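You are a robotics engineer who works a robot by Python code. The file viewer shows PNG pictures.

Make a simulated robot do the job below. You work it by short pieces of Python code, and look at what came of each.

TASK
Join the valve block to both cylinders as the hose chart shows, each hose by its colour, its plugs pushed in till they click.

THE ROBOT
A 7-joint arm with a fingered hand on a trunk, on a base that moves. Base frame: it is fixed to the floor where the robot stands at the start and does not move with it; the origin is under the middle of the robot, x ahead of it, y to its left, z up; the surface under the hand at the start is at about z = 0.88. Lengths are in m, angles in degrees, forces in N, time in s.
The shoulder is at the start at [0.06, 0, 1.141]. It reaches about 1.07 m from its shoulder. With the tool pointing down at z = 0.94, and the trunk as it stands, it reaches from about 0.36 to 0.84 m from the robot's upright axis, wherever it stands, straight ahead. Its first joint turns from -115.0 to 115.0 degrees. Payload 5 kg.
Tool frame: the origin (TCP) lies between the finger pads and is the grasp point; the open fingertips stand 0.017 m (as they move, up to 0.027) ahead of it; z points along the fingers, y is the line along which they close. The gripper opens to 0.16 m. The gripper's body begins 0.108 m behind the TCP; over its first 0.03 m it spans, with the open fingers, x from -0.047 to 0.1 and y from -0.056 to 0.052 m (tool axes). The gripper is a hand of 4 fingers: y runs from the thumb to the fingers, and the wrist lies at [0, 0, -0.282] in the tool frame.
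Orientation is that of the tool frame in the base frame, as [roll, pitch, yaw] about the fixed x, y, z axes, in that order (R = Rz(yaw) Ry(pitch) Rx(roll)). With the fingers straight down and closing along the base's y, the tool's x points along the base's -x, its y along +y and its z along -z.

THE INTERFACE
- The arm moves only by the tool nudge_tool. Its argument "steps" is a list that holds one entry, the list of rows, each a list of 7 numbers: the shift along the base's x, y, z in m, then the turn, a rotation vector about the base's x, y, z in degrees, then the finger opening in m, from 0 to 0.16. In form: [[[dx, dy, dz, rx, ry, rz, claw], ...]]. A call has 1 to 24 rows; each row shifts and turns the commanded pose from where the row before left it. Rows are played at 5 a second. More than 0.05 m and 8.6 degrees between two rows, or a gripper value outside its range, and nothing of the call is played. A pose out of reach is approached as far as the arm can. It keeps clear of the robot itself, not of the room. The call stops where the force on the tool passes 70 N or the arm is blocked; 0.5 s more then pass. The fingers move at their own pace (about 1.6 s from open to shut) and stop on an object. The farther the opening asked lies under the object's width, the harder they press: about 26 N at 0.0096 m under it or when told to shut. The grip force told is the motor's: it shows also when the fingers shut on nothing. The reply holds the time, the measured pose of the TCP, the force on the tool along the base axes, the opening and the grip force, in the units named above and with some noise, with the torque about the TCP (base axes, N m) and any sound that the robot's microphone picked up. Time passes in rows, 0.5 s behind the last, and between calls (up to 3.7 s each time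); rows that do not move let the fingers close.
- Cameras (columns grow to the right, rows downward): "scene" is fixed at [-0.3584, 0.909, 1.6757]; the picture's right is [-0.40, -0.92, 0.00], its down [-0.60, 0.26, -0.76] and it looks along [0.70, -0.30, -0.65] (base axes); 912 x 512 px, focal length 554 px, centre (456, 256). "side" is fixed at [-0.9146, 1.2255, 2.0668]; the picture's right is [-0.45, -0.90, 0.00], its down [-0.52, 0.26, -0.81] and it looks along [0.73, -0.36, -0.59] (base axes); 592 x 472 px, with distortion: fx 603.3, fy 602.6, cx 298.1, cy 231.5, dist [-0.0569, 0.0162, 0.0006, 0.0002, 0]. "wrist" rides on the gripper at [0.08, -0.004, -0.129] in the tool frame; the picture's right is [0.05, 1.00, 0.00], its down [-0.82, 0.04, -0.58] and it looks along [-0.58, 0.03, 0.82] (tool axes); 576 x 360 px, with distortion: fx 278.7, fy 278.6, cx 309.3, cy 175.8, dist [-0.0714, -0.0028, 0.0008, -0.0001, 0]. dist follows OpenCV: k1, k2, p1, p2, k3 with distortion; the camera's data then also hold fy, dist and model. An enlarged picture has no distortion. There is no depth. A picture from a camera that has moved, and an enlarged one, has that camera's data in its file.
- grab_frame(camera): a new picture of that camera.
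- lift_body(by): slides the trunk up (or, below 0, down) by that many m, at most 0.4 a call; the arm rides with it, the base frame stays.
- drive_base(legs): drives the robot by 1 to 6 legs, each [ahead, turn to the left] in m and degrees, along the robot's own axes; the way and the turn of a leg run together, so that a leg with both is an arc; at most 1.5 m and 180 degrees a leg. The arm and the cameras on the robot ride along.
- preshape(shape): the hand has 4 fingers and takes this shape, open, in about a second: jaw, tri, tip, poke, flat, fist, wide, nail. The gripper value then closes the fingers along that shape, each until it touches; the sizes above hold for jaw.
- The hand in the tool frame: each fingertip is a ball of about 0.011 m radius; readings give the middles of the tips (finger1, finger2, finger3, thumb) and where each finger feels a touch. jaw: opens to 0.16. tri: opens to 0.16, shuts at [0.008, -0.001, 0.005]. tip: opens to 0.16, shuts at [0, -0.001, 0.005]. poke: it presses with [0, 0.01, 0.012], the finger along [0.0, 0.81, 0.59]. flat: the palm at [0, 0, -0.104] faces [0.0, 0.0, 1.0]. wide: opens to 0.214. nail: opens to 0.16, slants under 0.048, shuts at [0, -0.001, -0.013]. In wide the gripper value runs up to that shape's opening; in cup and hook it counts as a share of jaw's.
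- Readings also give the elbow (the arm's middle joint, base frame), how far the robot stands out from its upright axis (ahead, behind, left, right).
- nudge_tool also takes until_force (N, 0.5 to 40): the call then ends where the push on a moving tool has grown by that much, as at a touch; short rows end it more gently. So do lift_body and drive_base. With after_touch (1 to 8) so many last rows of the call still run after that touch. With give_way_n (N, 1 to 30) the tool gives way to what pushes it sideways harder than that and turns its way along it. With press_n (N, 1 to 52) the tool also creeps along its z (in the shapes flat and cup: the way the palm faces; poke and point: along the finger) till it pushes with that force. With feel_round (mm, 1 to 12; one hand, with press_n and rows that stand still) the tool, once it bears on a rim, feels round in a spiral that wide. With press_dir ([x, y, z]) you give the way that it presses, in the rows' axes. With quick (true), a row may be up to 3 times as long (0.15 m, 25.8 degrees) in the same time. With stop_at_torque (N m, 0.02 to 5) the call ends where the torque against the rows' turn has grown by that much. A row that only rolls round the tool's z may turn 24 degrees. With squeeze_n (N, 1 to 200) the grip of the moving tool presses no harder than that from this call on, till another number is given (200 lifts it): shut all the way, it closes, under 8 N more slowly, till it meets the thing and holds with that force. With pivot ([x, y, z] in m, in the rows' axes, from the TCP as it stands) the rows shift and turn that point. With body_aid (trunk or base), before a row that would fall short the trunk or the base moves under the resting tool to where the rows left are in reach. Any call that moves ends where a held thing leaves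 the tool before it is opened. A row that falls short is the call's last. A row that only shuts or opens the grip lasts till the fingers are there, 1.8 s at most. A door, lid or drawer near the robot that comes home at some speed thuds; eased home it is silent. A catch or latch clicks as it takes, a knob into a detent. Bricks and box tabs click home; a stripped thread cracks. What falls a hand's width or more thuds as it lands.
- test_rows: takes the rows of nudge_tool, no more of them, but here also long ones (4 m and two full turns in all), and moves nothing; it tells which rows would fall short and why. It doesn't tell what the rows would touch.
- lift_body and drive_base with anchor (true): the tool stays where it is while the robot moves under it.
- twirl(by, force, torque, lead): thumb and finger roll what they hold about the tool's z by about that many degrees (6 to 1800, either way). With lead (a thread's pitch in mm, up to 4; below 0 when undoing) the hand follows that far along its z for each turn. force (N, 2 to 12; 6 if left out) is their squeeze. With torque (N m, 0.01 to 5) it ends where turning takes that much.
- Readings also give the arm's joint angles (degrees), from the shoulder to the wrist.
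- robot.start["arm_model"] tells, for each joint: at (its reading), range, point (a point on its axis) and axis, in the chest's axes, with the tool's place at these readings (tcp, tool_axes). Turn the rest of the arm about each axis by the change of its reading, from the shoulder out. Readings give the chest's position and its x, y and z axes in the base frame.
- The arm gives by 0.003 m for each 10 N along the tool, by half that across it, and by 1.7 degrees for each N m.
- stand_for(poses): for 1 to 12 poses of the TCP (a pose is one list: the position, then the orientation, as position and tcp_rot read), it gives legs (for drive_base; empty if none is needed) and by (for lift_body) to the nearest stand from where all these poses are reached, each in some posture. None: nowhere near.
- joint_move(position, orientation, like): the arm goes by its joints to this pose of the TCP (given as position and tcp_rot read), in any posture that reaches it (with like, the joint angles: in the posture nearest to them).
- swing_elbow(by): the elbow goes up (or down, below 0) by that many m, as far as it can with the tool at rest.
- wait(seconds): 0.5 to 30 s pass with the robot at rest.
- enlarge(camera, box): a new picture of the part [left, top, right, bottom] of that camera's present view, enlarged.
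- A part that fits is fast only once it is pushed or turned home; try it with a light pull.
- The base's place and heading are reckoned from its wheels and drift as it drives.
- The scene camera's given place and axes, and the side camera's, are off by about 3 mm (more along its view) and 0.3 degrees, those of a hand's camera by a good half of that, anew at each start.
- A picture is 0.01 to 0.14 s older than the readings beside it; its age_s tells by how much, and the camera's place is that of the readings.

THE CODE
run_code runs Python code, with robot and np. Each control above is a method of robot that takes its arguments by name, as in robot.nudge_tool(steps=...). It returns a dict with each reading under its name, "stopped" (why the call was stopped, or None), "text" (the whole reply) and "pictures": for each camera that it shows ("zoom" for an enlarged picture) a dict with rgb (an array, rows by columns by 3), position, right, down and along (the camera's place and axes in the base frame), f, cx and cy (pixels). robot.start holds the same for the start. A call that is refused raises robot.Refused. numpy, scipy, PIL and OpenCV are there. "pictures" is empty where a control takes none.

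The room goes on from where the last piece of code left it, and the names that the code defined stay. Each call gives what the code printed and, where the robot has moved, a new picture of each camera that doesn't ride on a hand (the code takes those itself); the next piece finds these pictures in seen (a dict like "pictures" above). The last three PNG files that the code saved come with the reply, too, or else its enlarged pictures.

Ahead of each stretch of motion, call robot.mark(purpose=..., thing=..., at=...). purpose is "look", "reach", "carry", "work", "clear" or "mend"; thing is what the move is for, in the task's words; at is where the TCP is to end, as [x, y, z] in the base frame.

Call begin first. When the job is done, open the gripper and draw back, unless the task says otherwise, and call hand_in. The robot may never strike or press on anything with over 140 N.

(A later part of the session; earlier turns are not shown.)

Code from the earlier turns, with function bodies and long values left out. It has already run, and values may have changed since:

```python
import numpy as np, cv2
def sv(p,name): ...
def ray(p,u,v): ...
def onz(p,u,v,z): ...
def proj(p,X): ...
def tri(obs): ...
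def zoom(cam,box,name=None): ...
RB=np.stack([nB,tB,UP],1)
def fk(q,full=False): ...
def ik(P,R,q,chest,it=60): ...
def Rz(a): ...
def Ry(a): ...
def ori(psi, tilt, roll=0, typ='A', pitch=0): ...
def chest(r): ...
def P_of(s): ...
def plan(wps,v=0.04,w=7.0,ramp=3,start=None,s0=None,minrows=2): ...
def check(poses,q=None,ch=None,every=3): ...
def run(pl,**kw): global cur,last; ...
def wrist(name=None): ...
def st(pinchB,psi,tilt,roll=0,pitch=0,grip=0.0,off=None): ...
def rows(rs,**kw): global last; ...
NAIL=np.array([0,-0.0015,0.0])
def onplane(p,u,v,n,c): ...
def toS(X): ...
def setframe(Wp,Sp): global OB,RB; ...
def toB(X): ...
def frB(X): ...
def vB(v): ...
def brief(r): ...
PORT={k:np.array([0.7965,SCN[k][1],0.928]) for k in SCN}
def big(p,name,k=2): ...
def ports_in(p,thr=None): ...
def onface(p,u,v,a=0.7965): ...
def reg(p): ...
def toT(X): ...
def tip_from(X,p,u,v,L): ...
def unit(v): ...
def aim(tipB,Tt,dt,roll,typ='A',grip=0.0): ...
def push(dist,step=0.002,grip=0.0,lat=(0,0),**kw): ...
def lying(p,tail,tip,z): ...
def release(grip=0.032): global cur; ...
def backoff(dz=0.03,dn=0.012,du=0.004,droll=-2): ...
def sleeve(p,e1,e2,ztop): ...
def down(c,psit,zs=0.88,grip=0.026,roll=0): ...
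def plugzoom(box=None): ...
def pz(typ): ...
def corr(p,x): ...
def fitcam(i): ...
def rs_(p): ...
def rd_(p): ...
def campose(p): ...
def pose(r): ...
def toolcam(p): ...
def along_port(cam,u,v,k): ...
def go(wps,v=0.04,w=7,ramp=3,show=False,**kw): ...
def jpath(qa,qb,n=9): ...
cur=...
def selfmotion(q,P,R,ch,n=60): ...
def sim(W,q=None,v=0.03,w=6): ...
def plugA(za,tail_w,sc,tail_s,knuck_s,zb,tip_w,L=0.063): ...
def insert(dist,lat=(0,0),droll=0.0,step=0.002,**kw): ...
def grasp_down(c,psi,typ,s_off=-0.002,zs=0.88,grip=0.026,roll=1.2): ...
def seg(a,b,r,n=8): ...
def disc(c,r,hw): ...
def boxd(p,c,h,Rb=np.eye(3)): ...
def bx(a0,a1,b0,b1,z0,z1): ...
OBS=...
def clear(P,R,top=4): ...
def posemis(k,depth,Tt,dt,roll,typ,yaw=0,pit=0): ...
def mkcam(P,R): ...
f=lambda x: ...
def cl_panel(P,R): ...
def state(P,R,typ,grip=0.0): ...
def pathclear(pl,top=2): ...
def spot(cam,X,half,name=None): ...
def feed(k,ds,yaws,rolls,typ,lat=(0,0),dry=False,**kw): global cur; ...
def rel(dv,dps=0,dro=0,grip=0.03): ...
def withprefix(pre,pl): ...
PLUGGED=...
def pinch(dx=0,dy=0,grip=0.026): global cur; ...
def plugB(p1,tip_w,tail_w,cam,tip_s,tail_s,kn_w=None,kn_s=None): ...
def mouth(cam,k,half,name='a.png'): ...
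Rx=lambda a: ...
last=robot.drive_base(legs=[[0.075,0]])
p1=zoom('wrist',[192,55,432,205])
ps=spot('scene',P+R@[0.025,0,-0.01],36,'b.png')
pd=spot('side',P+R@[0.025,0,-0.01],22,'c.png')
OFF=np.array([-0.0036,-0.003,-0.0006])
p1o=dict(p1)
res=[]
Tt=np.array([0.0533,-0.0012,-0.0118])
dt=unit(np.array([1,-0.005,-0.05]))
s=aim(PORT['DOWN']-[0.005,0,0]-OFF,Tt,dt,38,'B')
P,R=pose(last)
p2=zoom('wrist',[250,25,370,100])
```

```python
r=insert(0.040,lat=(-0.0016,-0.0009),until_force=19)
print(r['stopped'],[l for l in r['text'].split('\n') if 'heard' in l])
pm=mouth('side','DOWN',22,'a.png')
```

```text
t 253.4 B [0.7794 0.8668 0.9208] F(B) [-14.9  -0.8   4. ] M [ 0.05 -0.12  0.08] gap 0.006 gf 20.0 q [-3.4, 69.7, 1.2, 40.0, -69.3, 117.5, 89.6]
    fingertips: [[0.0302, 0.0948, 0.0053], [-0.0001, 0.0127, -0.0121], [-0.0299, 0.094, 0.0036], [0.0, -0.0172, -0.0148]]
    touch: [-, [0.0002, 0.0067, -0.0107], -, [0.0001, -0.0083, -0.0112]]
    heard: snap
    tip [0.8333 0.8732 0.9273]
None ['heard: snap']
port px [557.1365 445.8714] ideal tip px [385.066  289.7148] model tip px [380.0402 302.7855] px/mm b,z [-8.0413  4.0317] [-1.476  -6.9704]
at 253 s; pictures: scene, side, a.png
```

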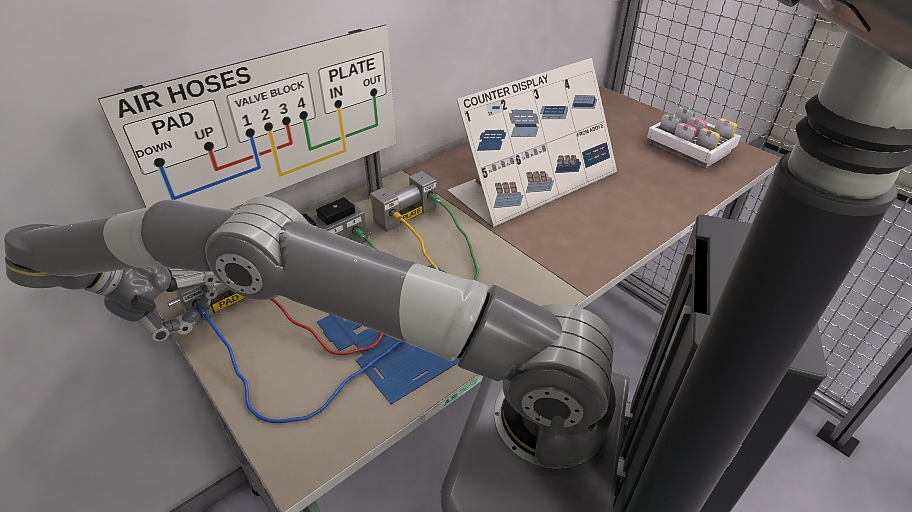

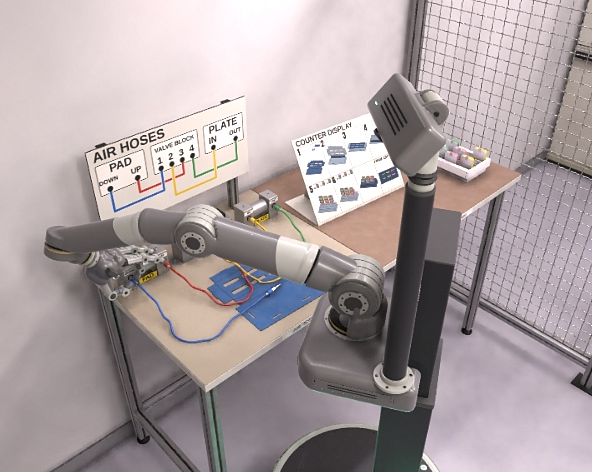

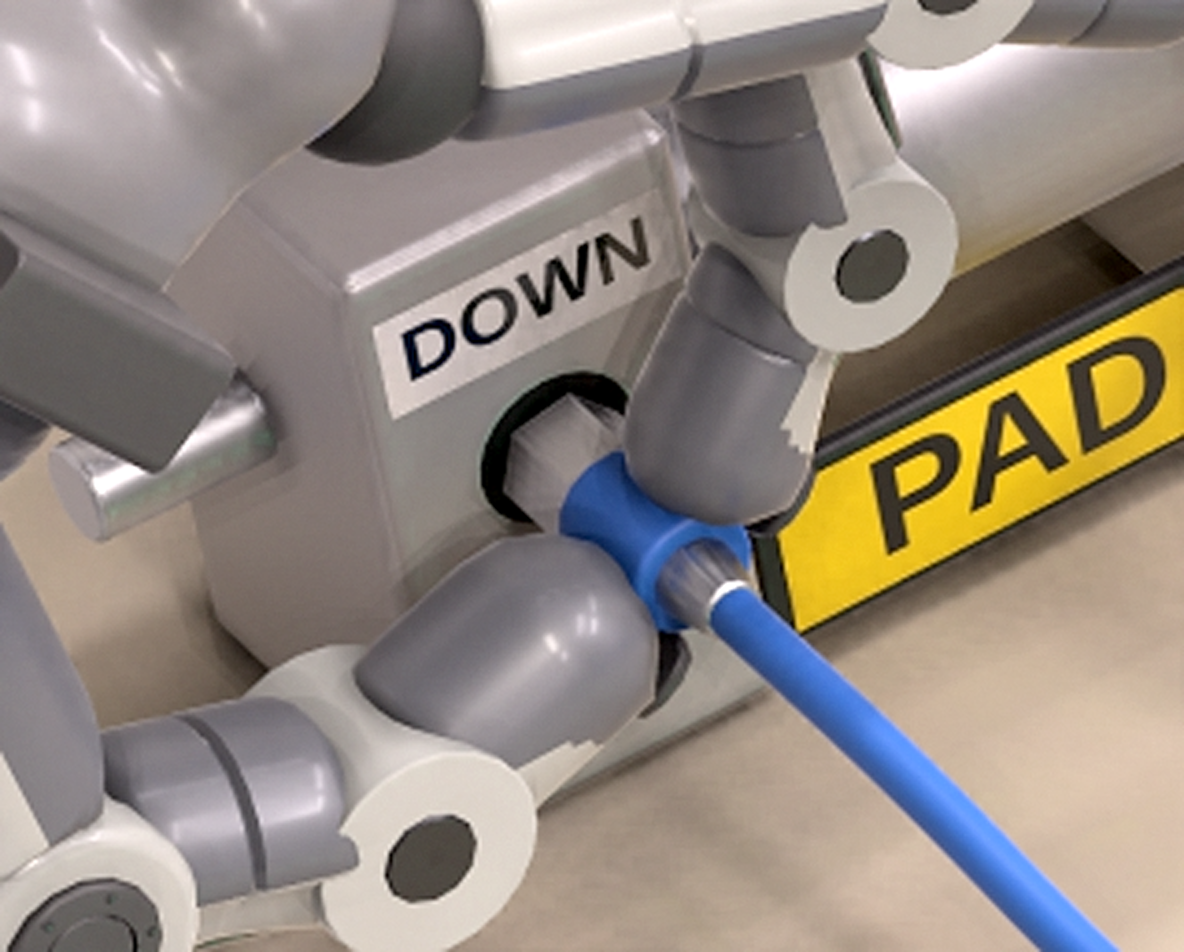

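```python
robot.mark(purpose='work',thing='blue hose plug in PAD DOWN',at=frB(toB(pose(last)[0])-[0.004,0,0]).tolist())
r=push(-0.010,step=0.0025)
PLUGGED.append('DOWN')
zs=spot('side',frB([0.50,0.60,0.888]),40,'a.png')
```

```text
t 254.3 B [0.7775 0.8661 0.9212] F(B) [8.5 4.  0.5] M [ 0.02  0.04 -0.07] gap 0.0062 gf 19.5 q [-3.4, 68.2, 1.6, 42.7, -68.9, 115.8, 91.3]
    fingertips: [[0.0302, 0.0948, 0.0053], [-0.0001, 0.0127, -0.0121], [-0.0299, 0.094, 0.0036], [0.0, -0.0172, -0.0148]]
    touch: [-, [-0.0005, 0.0058, -0.0105], -, [-0.0011, -0.0083, -0.0107]]
    tip [0.8313 0.8727 0.9279]
at 254 s; pictures: scene, side, a.png
```

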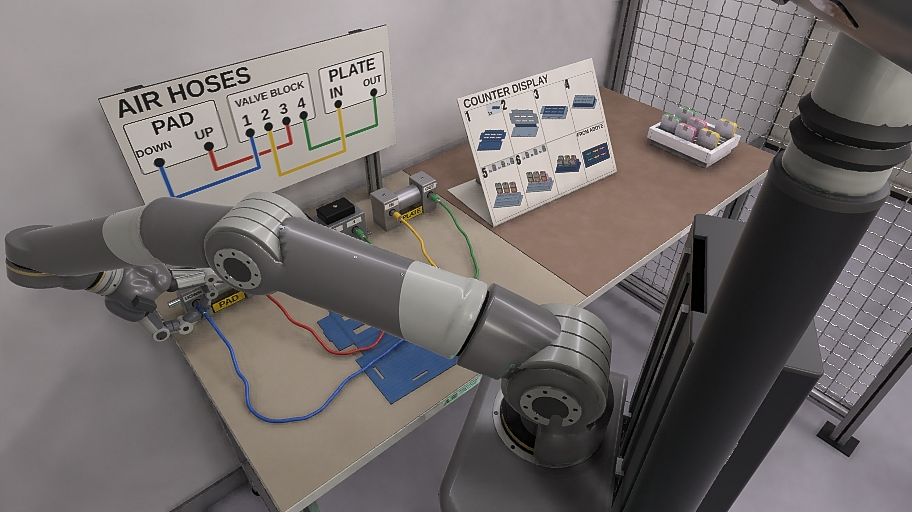

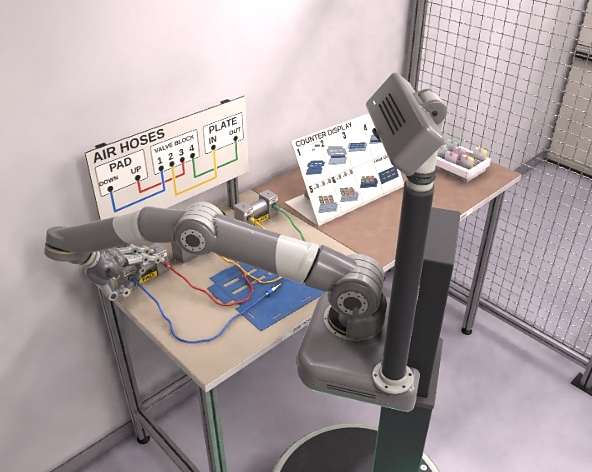

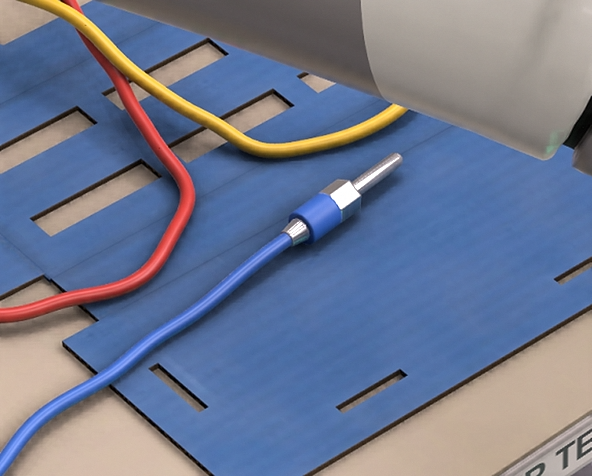

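```python
c1,ps1=lying(zs,(287,238),(399,158),0.8895)
for px in [(280,151),(340,139),(187,200),(150,272)]: print(toB(onz(zs,*px,0.886)))
pg=st([c1[0],c1[1],0.917],ps1-180,0,grip=0.026,off=NAIL)
g=st([c1[0],c1[1],0.8825],ps1-180,0,1.2,grip=0.026,off=NAIL)
b0=backoff(dn=0.016);b0[7]=0.03
m1=np.array([0.66,0.80,1.0,-200,0,22,0,0.028]);m2=np.array([0.54,0.63,0.985,-245,0,4,0,0.026])
W=[b0,m1,m2,pg]
Q,n=sim(W+[g]);print(n,np.round(Q[::3]),np.round(Q[-1]))
pl=plan(W+[g],v=0.04,w=7);t=robot.test_rows(steps=[pl[0]]);print(t['text'])
for tx in (0.052,0.054,0.056):
  for roll in (40,42,44,46,48,52,56,60):
    s=aim(PORT['1']+[0.031,0,0],[tx,-0.0015,-0.011],[1,0,-0.02],roll,'B');print(tx,roll,clear(*P_of(s),4))
```

```text
sleeve [0.5053 0.5874 0.8895] psi -85.0 len 0.0646
[0.5486 0.5696 0.886 ]
[0.5376 0.547  0.886 ]
[0.5513 0.6162 0.886 ]
[0.5285 0.6539 0.886 ]
22 [[ -4.  67.   2.  43. -69. 116.  91.]
 [ -0.  52.   7.  63. -62. 107. 103.]
 [  9.  36.  11.  86. -49.  93. 120.]
 [ 18.  24.  11. 104. -36.  78. 131.]
 [ 26.  14.   8. 118. -25.  66. 138.]
 [ 32.   7.   4. 128. -17.  56. 145.]
 [ 35.   7.   0. 138. -11.  41. 158.]
 [ 35.  16.  -0. 139.  -8.  31. 163.]] [ 35.  16.  -0. 139.  -8.  31. 163.]
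every row is in reach
fingertips at the last pose, as now bent (base frame): [[0.221, 0.637, 0.88], [0.286, 0.696, 0.895], [0.199, 0.693, 0.881], [0.314, 0.708, 0.897]]
0.052 40 [(-6.3, 'f1', 'c2'), (0.1, 'th', 'plugUP'), (2.4, 'th', 'UP'), (6.7, 'th', 'VB')]
0.052 42 [(-4.5, 'f1', 'c2'), (-0.5, 'th', 'plugUP'), (2.4, 'th', 'UP'), (6.7, 'th', 'VB')]
0.052 44 [(-1.7, 'f1', 'c2'), (-1.5, 'th', 'plugUP'), (2.4, 'th', 'UP'), (6.2, 'palm', 'UP')]
0.052 46 [(-2.5, 'th', 'plugUP'), (1.3, 'f1', 'c2'), (2.4, 'th', 'UP'), (2.8, 'palm', 'UP')]
0.052 48 [(-3.4, 'th', 'plugUP'), (-0.7, 'palm', 'UP'), (2.4, 'th', 'UP'), (4.5, 'f1', 'c2')]
0.052 52 [(-7.7, 'palm', 'UP'), (-5.8, 'th', 'plugUP'), (2.4, 'th', 'UP'), (3.7, 'palm', 'barrel2')]
0.052 56 [(-14.4, 'palm', 'UP'), (-9.0, 'th', 'plugUP'), (-3.6, 'palm', 'barrel2'), (2.4, 'th', 'UP')]
0.052 60 [(-19.7, 'palm', 'UP'), (-12.6, 'th', 'plugUP'), (-9.8, 'palm', 'barrel2'), (1.9, 'palm', 'plugUP')]
0.054 40 [(-4.4, 'f1', 'c2'), (0.1, 'th', 'plugUP'), (4.4, 'th', 'UP'), (7.6, 'f1', 'c1')]
0.054 42 [(-2.9, 'f1', 'c2'), (-0.6, 'th', 'plugUP'), (4.4, 'th', 'UP'), (8.7, 'th', 'VB')]
0.054 44 [(-1.5, 'th', 'plugUP'), (-0.6, 'f1', 'c2'), (4.4, 'th', 'UP'), (6.8, 'palm', 'UP')]
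0.054 46 [(-2.5, 'th', 'plugUP'), (2.2, 'f1', 'c2'), (3.4, 'palm', 'UP'), (4.4, 'th', 'UP')]
0.054 48 [(-3.4, 'th', 'plugUP'), (0.0, 'palm', 'UP'), (4.4, 'th', 'UP'), (5.3, 'f1', 'c2')]
0.054 52 [(-6.8, 'palm', 'UP'), (-5.8, 'th', 'plugUP'), (4.4, 'th', 'UP'), (4.6, 'palm', 'barrel2')]
0.054 56 [(-13.1, 'palm', 'UP'), (-9.0, 'th', 'plugUP'), (-2.4, 'palm', 'barrel2'), (4.4, 'th', 'UP')]
0.054 60 [(-17.9, 'palm', 'UP'), (-12.6, 'th', 'plugUP'), (-8.3, 'palm', 'barrel2'), (2.0, 'palm', 'plugUP')]
0.056 40 [(-2.4, 'f1', 'c2'), (0.1, 'th', 'plugUP'), (6.4, 'th', 'UP'), (7.6, 'f1', 'c1')]
0.056 42 [(-1.3, 'f1', 'c2'), (-0.6, 'th', 'plugUP'), (6.4, 'th', 'UP'), (9.2, 'f1', 'c1')]
0.056 44 [(-1.5, 'th', 'plugUP'), (0.8, 'f1', 'c2'), (6.4, 'th', 'UP'), (7.5, 'palm', 'UP')]
0.056 46 [(-2.5, 'th', 'plugUP'), (3.4, 'f1', 'c2'), (4.2, 'palm', 'UP'), (6.4, 'th', 'UP')]
0.056 48 [(-3.5, 'th', 'plugUP'), (0.8, 'palm', 'UP'), (6.2, 'f1', 'c2'), (6.4, 'th', 'UP')]
0.056 52 [(-5.9, 'th', 'plugUP'), (-5.7, 'palm', 'UP'), (5.7, 'palm', 'barrel2'), (6.4, 'th', 'UP')]
0.056 56 [(-11.7, 'palm', 'UP'), (-9.1, 'th', 'plugUP'), (-1.1, 'palm', 'barrel2'), (6.4, 'th', 'UP')]
0.056 60 [(-16.0, 'palm', 'UP'), (-12.7, 'th', 'plugUP'), (-6.7, 'palm', 'barrel2'), (2.0, 'palm', 'plugUP')]
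at 254 s; pictures: scene, side
```

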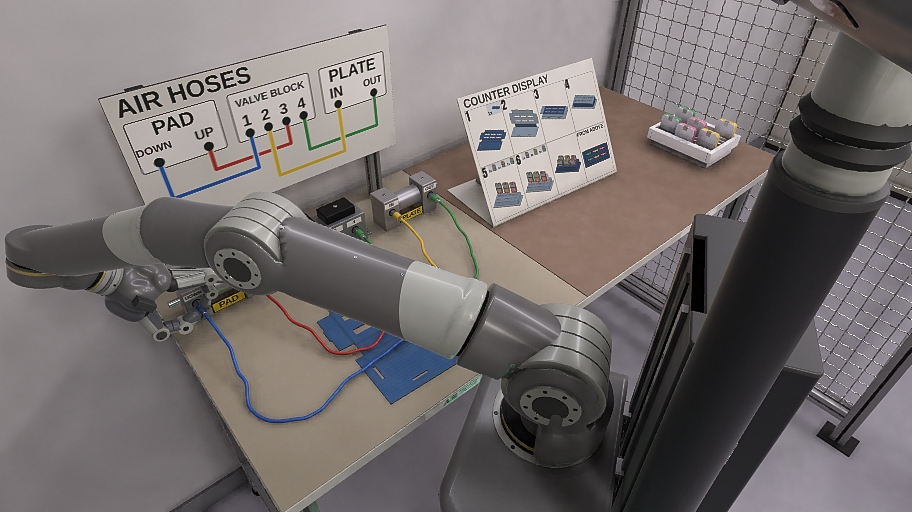

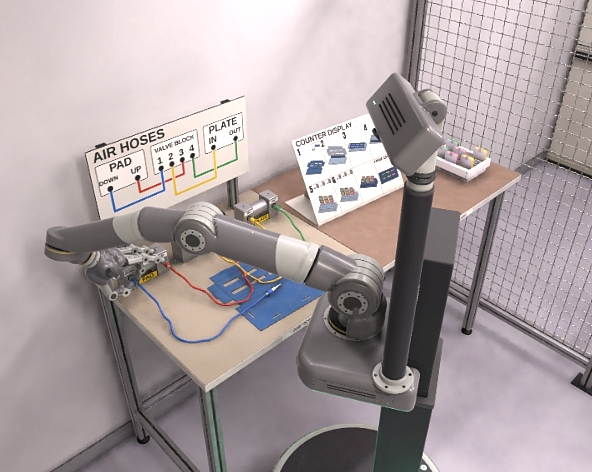

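```python
print(OBS['c1'],OBS['c2'],OBS['UP'])
for tx in (0.053,0.055):
    out=[]
    for roll in (32,34,36,38,40,42,44,46):
        for yaw in (-4,-2,0,2,4):
            for pit in (-10,-5,0,5,10):
                PR=posemis('1',0.031,np.array([tx,-0.0015,-0.011]),unit(np.array([1,0,-0.02])),roll,'B',yaw,pit)
                cl=clear(*PR[:2],3);out.append((cl[0][0],roll,yaw,pit,cl))
    out.sort(key=lambda x_:-x_[0]);print(tx)
    for o_ in out[:6]:print('  ',o_)
    for o_ in [o_ for o_ in out if o_[3]==0][:4]:print('  p0',o_)
    for o_ in [o_ for o_ in out if o_[2]==0][:4]:print('  y0',o_)
```

```text
(array([0.83  , 0.638 , 0.9695]), array([0.02  , 0.034 , 0.0095]), array([[1., 0., 0.],
       [0., 1., 0.],
       [0., 0., 1.]])) (array([0.83  , 0.544 , 0.9695]), array([0.02  , 0.034 , 0.0095]), array([[1., 0., 0.],
       [0., 1., 0.],
       [0., 0., 1.]])) (array([0.827, 0.763, 0.92 ]), array([0.03 , 0.022, 0.04 ]), array([[1., 0., 0.],
       [0., 1., 0.],
       [0., 0., 1.]]))
0.053
   (2.6, 46, 4, -10, [(2.6, 'f1', 'c2'), (3.3, 'f2', 'VB'), (3.9, 'th', 'plugUP')])
   (2.0, 46, 2, -10, [(2.0, 'th', 'plugUP'), (2.7, 'f1', 'c2'), (4.0, 'f2', 'VB')])
   (1.2, 46, 4, -5, [(1.2, 'f1', 'c2'), (2.5, 'th', 'plugUP'), (5.0, 'f2', 'VB')])
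   (0.7, 46, 2, -5, [(0.7, 'th', 'plugUP'), (1.5, 'f1', 'c2'), (5.7, 'palm', 'UP')])
   (0.2, 46, 0, -10, [(0.2, 'th', 'plugUP'), (1.4, 'th', 'UP'), (2.9, 'f1', 'c2')])
   (-0.1, 40, 2, 10, [(-0.1, 'f1', 'c2'), (0.1, 'th', 'plugUP'), (3.3, 'f1', 'VB')])
  p0 (-0.5, 46, 4, 0, [(-0.5, 'f1', 'c2'), (1.2, 'th', 'plugUP'), (5.9, 'palm', 'UP')])
  p0 (-0.7, 46, 2, 0, [(-0.7, 'th', 'plugUP'), (0.3, 'f1', 'c2'), (4.4, 'palm', 'UP')])
  p0 (-1.5, 44, 0, 0, [(-1.5, 'th', 'plugUP'), (-1.2, 'f1', 'c2'), (3.4, 'th', 'UP')])
  p0 (-2.3, 40, -2, 0, [(-2.3, 'f1', 'c2'), (-1.6, 'th', 'plugUP'), (0.4, 'th', 'UP')])
  y0 (0.2, 46, 0, -10, [(0.2, 'th', 'plugUP'), (1.4, 'th', 'UP'), (2.9, 'f1', 'c2')])
  y0 (-0.4, 44, 0, -10, [(-0.4, 'f1', 'c2'), (1.1, 'th', 'plugUP'), (1.8, 'th', 'UP')])
  y0 (-0.6, 38, 0, 10, [(-0.6, 'th', 'plugUP'), (0.4, 'f1', 'VB'), (1.6, 'th', 'UP')])
  y0 (-1.0, 46, 0, -5, [(-1.0, 'th', 'plugUP'), (1.9, 'f1', 'c2'), (3.3, 'th', 'UP')])
0.055
   (2.9, 46, 4, -10, [(2.9, 'f1', 'c2'), (4.1, 'th', 'plugUP'), (5.3, 'f2', 'VB')])
   (2.1, 46, 2, -10, [(2.1, 'th', 'plugUP'), (3.0, 'f1', 'c2'), (6.0, 'f2', 'VB')])
   (1.4, 46, 4, -5, [(1.4, 'f1', 'c2'), (2.6, 'th', 'plugUP'), (7.0, 'f2', 'VB')])
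   (0.8, 46, 2, -5, [(0.8, 'th', 'plugUP'), (1.7, 'f1', 'c2'), (6.4, 'palm', 'UP')])
   (0.3, 46, 0, -10, [(0.3, 'th', 'plugUP'), (3.3, 'f1', 'c2'), (3.4, 'th', 'UP')])
   (0.1, 38, 2, 10, [(0.1, 'f1', 'VB'), (1.2, 'th', 'plugUP'), (1.3, 'f1', 'c2')])
  p0 (-0.3, 46, 4, 0, [(-0.3, 'f1', 'c2'), (1.3, 'th', 'plugUP'), (6.9, 'palm', 'UP')])
  p0 (-0.6, 46, 2, 0, [(-0.6, 'th', 'plugUP'), (1.0, 'f1', 'c2'), (5.2, 'palm', 'UP')])
  p0 (-0.7, 36, -2, 0, [(-0.7, 'f1', 'c2'), (-0.6, 'th', 'plugUP'), (2.2, 'f1', 'VB')])
  p0 (-0.9, 34, -2, 0, [(-0.9, 'f1', 'VB'), (-0.6, 'f1', 'c2'), (0.2, 'th', 'plugUP')])
  y0 (0.3, 46, 0, -10, [(0.3, 'th', 'plugUP'), (3.3, 'f1', 'c2'), (3.4, 'th', 'UP')])
  y0 (-0.1, 38, 0, 5, [(-0.1, 'th', 'plugUP'), (0.4, 'f1', 'c2'), (2.8, 'f1', 'VB')])
  y0 (-0.1, 44, 0, -10, [(-0.1, 'f1', 'c2'), (1.2, 'th', 'plugUP'), (3.8, 'th', 'UP')])
  y0 (-0.2, 36, 0, 5, [(-0.2, 'f1', 'VB'), (0.1, 'f1', 'c2'), (0.8, 'th', 'plugUP')])
at 254 s; pictures: none, as the robot has not moved
```

```python
for L in (0.054,):
  for ty in (-0.05,0,0.03):
    for tz in (-0.2,-0.1,-0.04,0,0.1,0.2):
        d_=unit(np.array([1,ty,tz]));T_=np.array([0,-0.0017,-0.010])+L*d_;out=[]
        for roll in range(30,52,2):
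            s=aim(PORT['1']+[0.030,0,0],T_,d_,roll,'B');cl=clear(*P_of(s),3);out.append((cl[0][0],roll,cl))
        out.sort(key=lambda x_:-x_[0]);print(L,ty,tz,out[0][1:],'|',out[1][:2],out[2][:2])
```

```text
0.054 -0.05 -0.2 (32, [(-6.9, 'th', 'UP'), (-6.4, 'f1', 'VB'), (-0.6, 'f1', 'c2')]) | (-6.9, 34) (-6.9, 36)
0.054 -0.05 -0.1 (34, [(-2.2, 'th', 'UP'), (-1.8, 'f1', 'VB'), (2.4, 'f1', 'c2')]) | (-2.2, 36) (-2.2, 38)
0.054 -0.05 -0.04 (36, [(1.0, 'th', 'UP'), (1.4, 'f1', 'c2'), (1.6, 'th', 'plugUP')]) | (1.0, 38) (0.5, 40)
0.054 -0.05 0 (36, [(0.9, 'f1', 'c2'), (1.5, 'th', 'plugUP'), (3.1, 'th', 'UP')]) | (0.9, 38) (0.4, 34)
0.054 -0.05 0.1 (40, [(0.3, 'th', 'plugUP'), (0.7, 'f1', 'c2'), (7.4, 'th', 'UP')]) | (-0.3, 38) (-0.3, 42)
0.054 -0.05 0.2 (40, [(1.0, 'th', 'plugUP'), (1.4, 'f1', 'c2'), (9.0, 'th', 'VB')]) | (0.4, 42) (-0.1, 44)
0.054 0 -0.2 (36, [(-4.5, 'th', 'UP'), (-1.8, 'f1', 'VB'), (-0.7, 'f1', 'c2')]) | (-4.5, 38) (-5.0, 34)
0.054 0 -0.1 (44, [(-1.1, 'th', 'plugUP'), (-0.6, 'f1', 'c2'), (0.9, 'th', 'UP')]) | (-2.0, 42) (-2.1, 46)
0.054 0 -0.04 (44, [(-1.2, 'th', 'plugUP'), (-0.2, 'f1', 'c2'), (4.2, 'th', 'UP')]) | (-2.2, 42) (-2.3, 46)
0.054 0 0 (44, [(-1.3, 'th', 'plugUP'), (0.3, 'f1', 'c2'), (6.5, 'th', 'UP')]) | (-2.1, 42) (-2.3, 46)
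0.054 0 0.1 (42, [(-0.7, 'f1', 'c2'), (-0.1, 'th', 'plugUP'), (9.8, 'f1', 'c1')]) | (-1.0, 44) (-2.0, 46)
0.054 0 0.2 (42, [(1.5, 'f1', 'c2'), (1.7, 'th', 'plugUP'), (9.0, 'f1', 'c1')]) | (1.3, 44) (0.6, 46)
0.054 0.03 -0.2 (36, [(-3.5, 'f1', 'c2'), (-3.2, 'th', 'UP'), (-2.6, 'f1', 'VB')]) | (-3.5, 38) (-4.3, 40)
0.054 0.03 -0.1 (46, [(-2.2, 'th', 'plugUP'), (-0.3, 'f1', 'c2'), (0.6, 'palm', 'UP')]) | (-2.9, 44) (-3.2, 48)
0.054 0.03 -0.04 (44, [(-2.1, 'f1', 'c2'), (-1.3, 'th', 'plugUP'), (5.9, 'th', 'UP')]) | (-2.3, 46) (-3.2, 48)
0.054 0.03 0 (44, [(-1.3, 'f1', 'c2'), (-1.2, 'th', 'plugUP'), (8.1, 'f1', 'c1')]) | (-2.3, 46) (-3.2, 48)
0.054 0.03 0.1 (44, [(-0.5, 'th', 'plugUP'), (1.2, 'f1', 'c2'), (7.8, 'f1', 'c1')]) | (-1.5, 46) (-1.9, 42)
0.054 0.03 0.2 (44, [(2.4, 'th', 'plugUP'), (4.2, 'f1', 'c2'), (7.0, 'f1', 'c1')]) | (1.7, 46) (1.3, 48)
at 254 s; pictures: none, as the robot has not moved
```

```python
OFFg=np.array([0.003,0.0,0])
pg=st(np.array([c1[0],c1[1]+0.003,0.917])+OFFg,ps1-183,0,grip=0.026,off=NAIL)
g=st(np.array([c1[0],c1[1]+0.005,0.8825])+OFFg,ps1-183,0,1.2,grip=0.026,off=NAIL)
m1=np.array([0.67,0.80,0.99,-200,0,22,0,0.028]);m2=np.array([0.555,0.635,0.965,-248,0,4,0,0.026])
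pl=plan([b0,m1,m2,pg,g],v=0.04,w=7);t=robot.test_rows(steps=[pl[0]]);print(t['text'])
print([clear(p,R_,1)[0] for p,R_ in pl[2][2:12:2]])
assert 'every row is in reach' in t['text']
robot.mark(purpose='clear',thing='blue hose plug in PAD DOWN',at=frB(b0[:3]).tolist())
release(0.028)
b0=backoff(dn=0.016);b0[7]=0.028
robot.mark(purpose='reach',thing='second plug of the blue hose',at=frB(pg[:3]).tolist())
go([b0,m1,m2,pg],v=0.03,w=6)
w=wrist('a.png'); zg=zoom('wrist',[230,85,390,185],'b.png')
```

```text
every row is in reach
fingertips at the last pose, as now bent (base frame): [[0.219, 0.647, 0.88], [0.287, 0.702, 0.895], [0.2, 0.704, 0.881], [0.316, 0.712, 0.897]]
[(32.4, 'th', 'plugDOWN'), (54.9, 'th', 'plugDOWN'), (81.5, 'th', 'plugUP'), (92.3, 'th', 'plugUP'), (92.6, 'f1', 'table')]
t 257.3 B [0.7779 0.8652 0.9227] F(B) [-0.6 -0.2  0.6] M [-0.04  0.    0.01] gap 0.0276 gf 0.1 q [-3.5, 68.7, 1.3, 41.8, -69.0, 116.5, 90.6]
    mean force: [-0.26, 0.33, 0.19]
    fingertips: [[0.0303, 0.1241, -0.0146], [-0.0004, 0.0248, -0.0107], [-0.0299, 0.124, -0.0139], [-0.0003, -0.027, -0.014]]
    mean F(B) [-0.15  0.39  0.19]
rows 20
t 261.8 B [0.5017 0.5897 0.9134] F(B) [ 0.1  0.8 -0.4] M [-0.01  0.   -0.02] gap 0.0265 gf 0.0 q [32.4, 10.3, -2.0, 139.3, -8.3, 35.5, 163.9]
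    fingertips: [[0.0303, 0.1255, -0.0144], [0.0005, 0.0241, -0.0107], [-0.0304, 0.1236, -0.0141], [0.0002, -0.0258, -0.0133]]
at 262 s; pictures: scene, side, a.png, b.png
```

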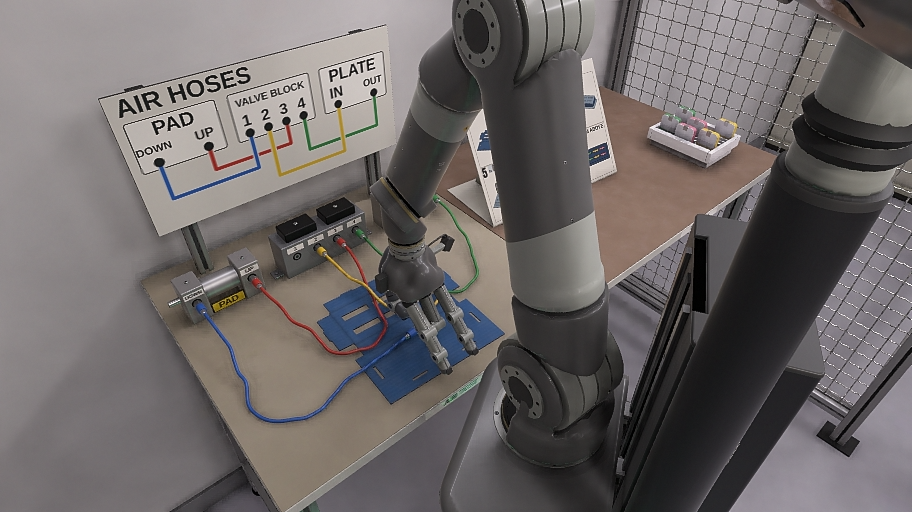

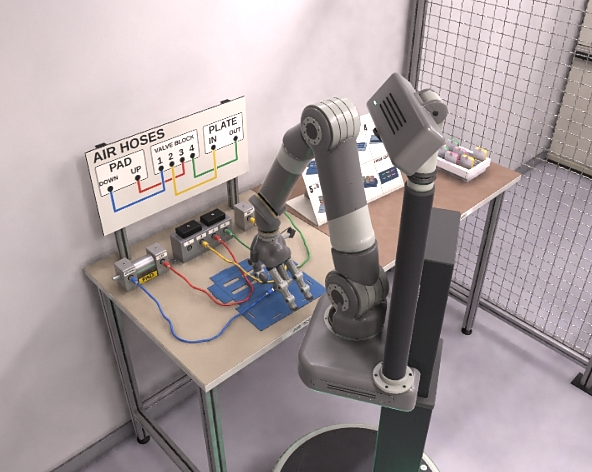

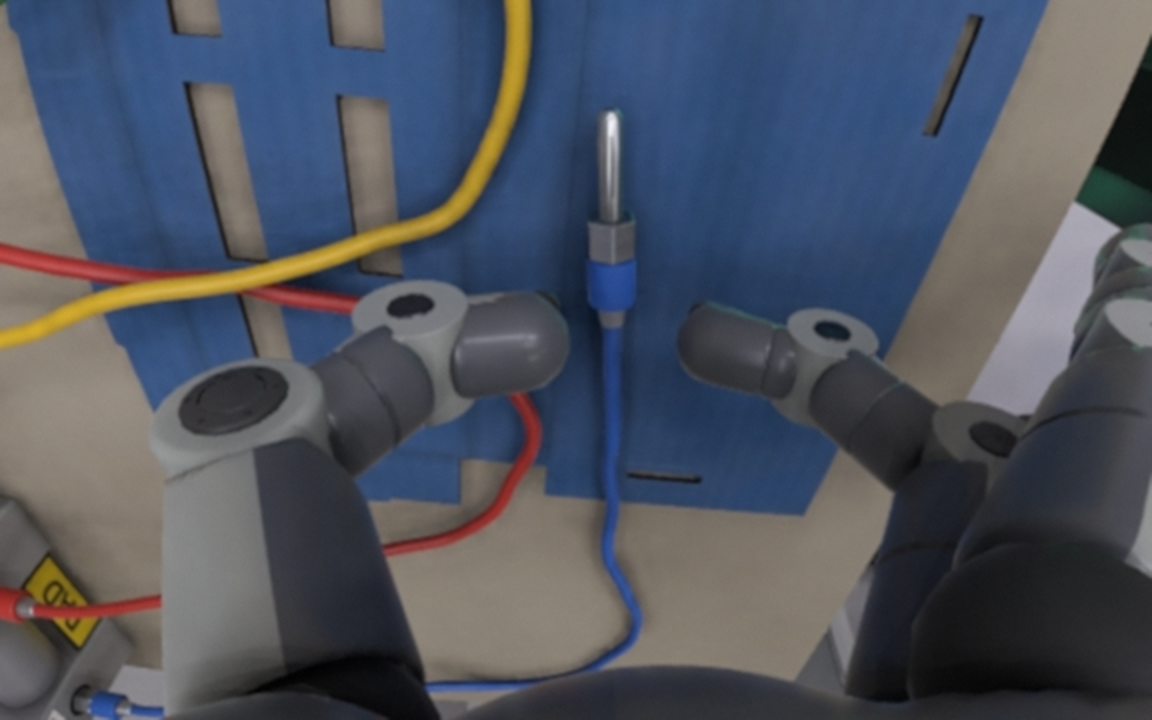

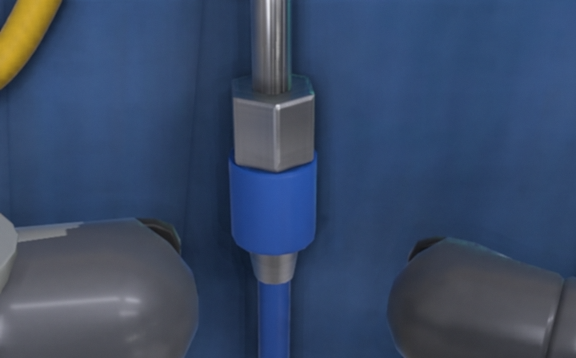

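```python
c=sleeve(zg,(274,173),(274,254),0.897)
_,psi=lying(w,(612/2,326/2),(610/2,113/2),0.8895)
print(cur, state(*pose(last),'B'))
robot.mark(purpose='reach',thing='second plug of the blue hose',at=frB([c[0],c[1],0.883]).tolist())
grasp_down(c,psi-3,'B',s_off=-0.0055,zs=0.882,roll=1.2)
zc=zoom('wrist',[230,120,390,220],'b.png')
```

```text
sleeve len 0.015394746071002673 [0.5034 0.5898 0.897 ]
sleeve [0.5036 0.5899 0.8895] psi -85.1 len 0.066
[   0.5068    0.5903    0.917  -268.0366    0.       -0.        0.
    0.026 ] [   0.5017    0.5897    0.9134 -268.1611    0.        0.1325    0.0032
    0.    ]
rows 4
t 262.8 B [0.5019 0.5942 0.8835] F(B) [-0.4  0.2  0.8] M [-0.   -0.01  0.  ] gap 0.0265 gf 0.0 q [31.8, 15.7, -2.0, 138.9, -6.3, 31.2, 164.9]
    fingertips: [[0.0303, 0.1255, -0.0144], [0.0005, 0.0241, -0.0107], [-0.0304, 0.1236, -0.0141], [0.0002, -0.0258, -0.0133]]
   residual [-0.0002  0.0011  0.    ]
t 264.2 B [0.5026 0.5943 0.8803] F(B) [-0.7  1.4  4.9] M [ 0.   -0.09  0.07] gap 0.0271 gf 0.1 q [31.8, 16.0, -2.0, 139.1, -6.0, 30.3, 164.9]
    mean force: [0.02, -0.25, 1.27]
    fingertips: [[0.0303, 0.1255, -0.0144], [0.0005, 0.0241, -0.0107], [-0.0304, 0.1236, -0.0141], [0.0002, -0.0258, -0.0133]]
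    touch: [-, [0.005, 0.0168, -0.0007], -, [-0.0004, -0.0258, -0.0017]]
    mean F(B) [-0.06 -0.24  1.27]
at 264 s; pictures: scene, side, b.png
```

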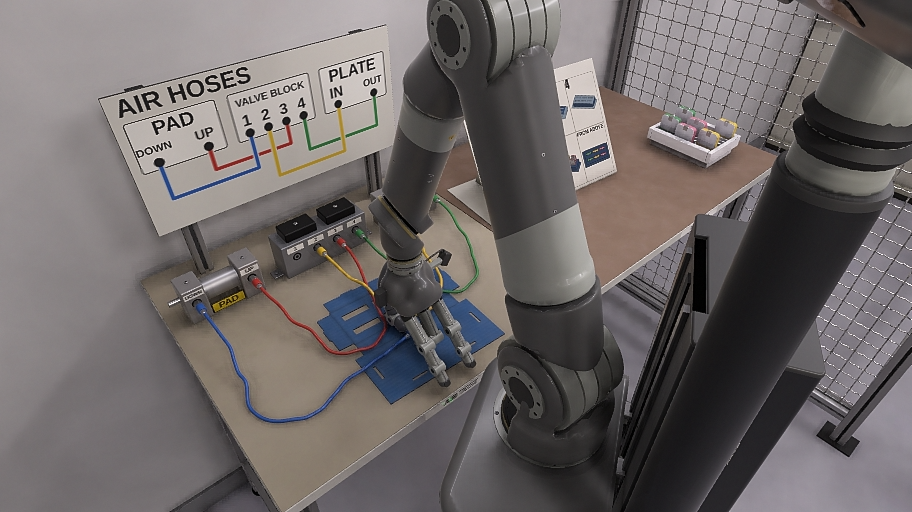

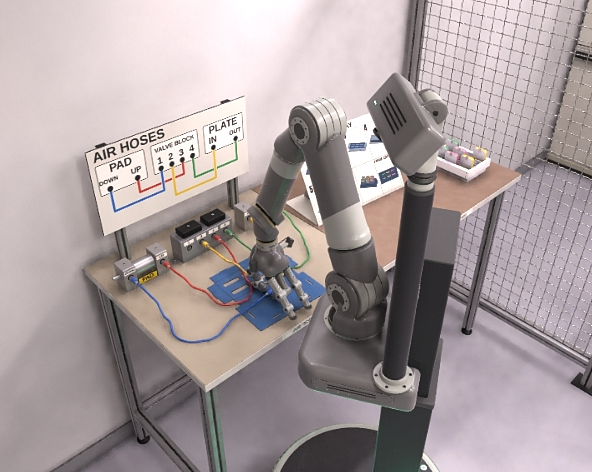

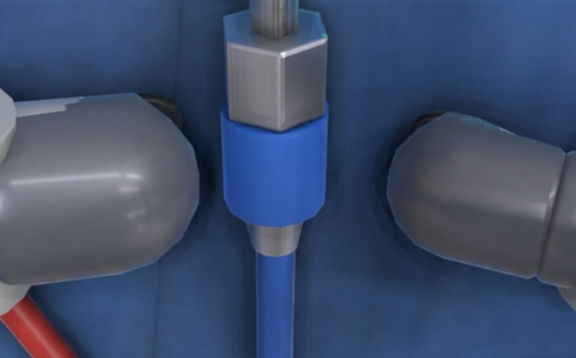

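```python
pinch(-0.0015,-0.0022)
robot.mark(purpose='carry',thing='second plug of the blue hose to valve port 1',at=frB(PORT['1']-[0.08,0,0]).tolist())
rows([[0,0,0.008,0,0,0,0]]*2,squeeze_n=20)
p1=zoom('wrist',[192,55,432,205]);big(p1,'a.png')
```

```text
t 265.5 B [0.5043 0.5945 0.8799] F(B) [-0.   0.5  1.9] M [ 0.02 -0.05 -0.03] gap 0.0108 gf 5.0 q [31.6, 16.3, -2.0, 138.7, -6.0, 30.6, 165.1]
    mean force: [0.65, 0.12, 3.04]
    fingertips: [[0.0298, 0.1238, -0.0136], [-0.0003, 0.0135, -0.0113], [-0.0304, 0.1236, -0.0141], [-0.0005, -0.0201, -0.0145]]
    touch: [-, [-0.0005, 0.0057, -0.0084], -, [0.0001, -0.0153, -0.0065]]
    mean F(B) [ 0.66 -0.08  3.04]
t 266.5 B [0.5051 0.5956 0.897 ] F(B) [ 0.3 -0.2  0. ] M [ 0.    0.   -0.01] gap 0.0073 gf 20.2 q [31.1, 13.8, -2.4, 138.4, -7.1, 33.7, 164.6]
    fingertips: [[0.0299, 0.0997, 0.0027], [0.0001, 0.0119, -0.0117], [-0.0302, 0.0996, 0.0019], [0.0, -0.0188, -0.0137]]
    touch: [-, [-0.0008, 0.0054, -0.0107], -, [0.0, -0.0083, -0.0105]]
at 267 s; pictures: scene, side, a.png
```

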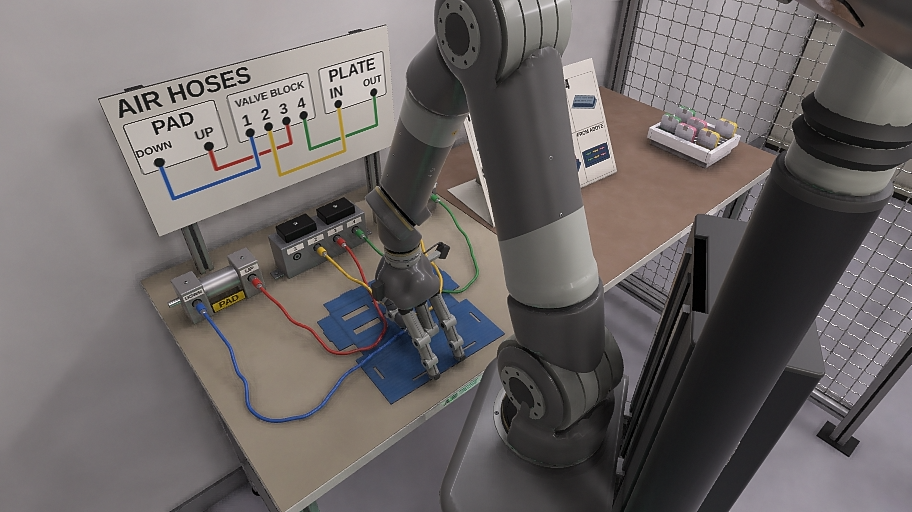

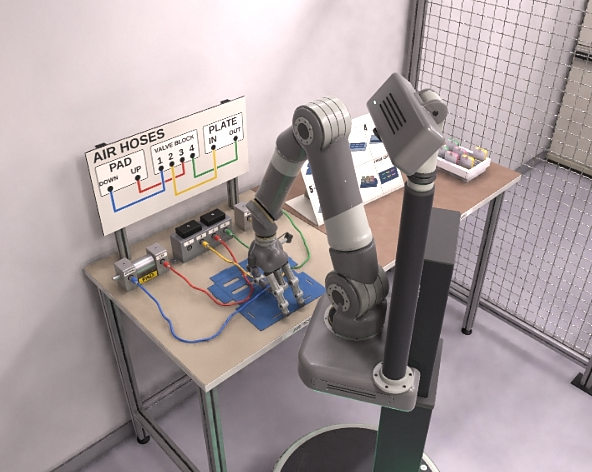

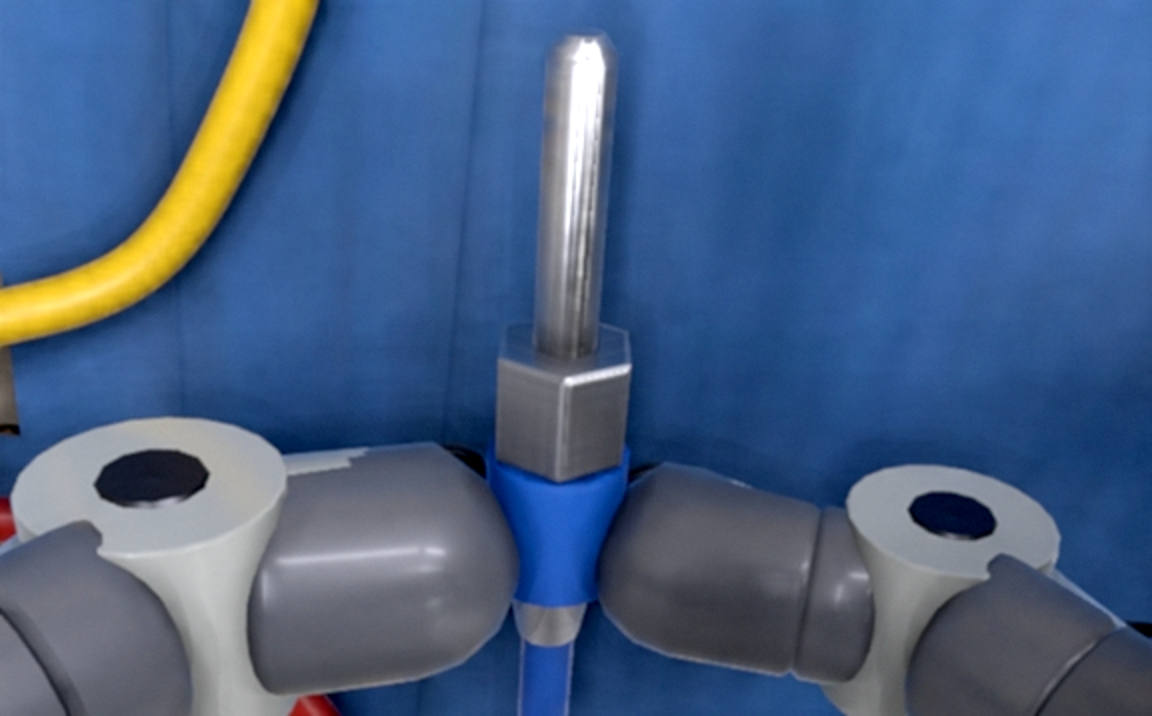

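```python
Tt,dt=np.array([0.0535,-0.0015,-0.0115]),unit(np.array([1,-0.008,-0.04]))
OFF=np.array([-0.0035,0,0])
sA=aim(PORT['1']+[-0.026,-0.001,0.001]-OFF,Tt,dt,37,'B')
m1=np.array([0.565,0.62,0.965,-240,0,10,0,0])
m2=sA+np.array([-0.04,-0.004,0.038,-10,0,-4,0,0])
W=[m1,m2,sA]
Q,n=sim(W); print(n); print(np.round(Q[::3],0))
pl=plan(W,v=0.025,w=6)
for p,R_ in pl[2][::2]: print(np.round(toB(p),3),clear(p,R_,2))
go(W,v=0.025,w=6)
p1=zoom('wrist',[192,55,432,205]);big(p1,'a.png')
P,R=pose(last)
ps=spot('scene',P+R@[0.025,0,-0.01],36,'b.png');pd=spot('side',P+R@[0.025,0,-0.01],22,'c.png')
```

```text
18
[[ 31.  13.  -2. 137.  -8.  36. 162.]
 [ 30.  13.   0. 127. -17.  53. 149.]
 [ 27.  19.   3. 117. -26.  65. 137.]
 [ 23.  26.   4. 107. -37.  75. 127.]
 [ 18.  33.   5.  99. -49.  82. 118.]
 [ 13.  40.   4.  93. -59.  83. 111.]]
[0.509 0.597 0.903] [(9.6, 'f1', 'table'), (9.9, 'f3', 'table')]
[0.528 0.606 0.934] [(44.6, 'f1', 'table'), (44.8, 'f3', 'table')]
[0.551 0.615 0.96 ] [(77.0, 'f1', 'table'), (77.2, 'f3', 'table')]
[0.575 0.623 0.965] [(83.7, 'th', 'table'), (88.8, 'f1', 'table')]
[0.597 0.631 0.965] [(81.8, 'th', 'table'), (90.6, 'f2', 'table')]
[0.62  0.638 0.964] [(77.7, 'th', 'table'), (89.0, 'th', 'plug2')]
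[0.643 0.645 0.963] [(69.6, 'th', 'plugUP'), (72.7, 'th', 'table')]
[0.671 0.65  0.962] [(48.8, 'th', 'plugUP'), (67.3, 'th', 'table')]
[0.705 0.655 0.941] [(18.7, 'th', 'plugUP'), (37.6, 'f2', 'plug2')]
[0.72  0.656 0.923] [(5.9, 'th', 'plugUP'), (23.4, 'f2', 'plug2')]
rows 19
t 270.7 B [0.7199 0.6563 0.9227] F(B) [0.8 0.8 0.3] M [ 0.02 -0.02  0.01] gap 0.0069 gf 19.8 q [11.1, 43.8, 1.8, 90.4, -60.5, 80.6, 110.0]
    fingertips: [[0.0296, 0.0988, 0.0031], [0.0001, 0.0119, -0.0117], [-0.03, 0.0944, 0.0049], [0.0, -0.0188, -0.0137]]
    touch: [-, [-0.0002, 0.0051, -0.0118], -, [0.0007, -0.0098, -0.0109]]
at 271 s; pictures: scene, side, a.png, b.png, c.png
```

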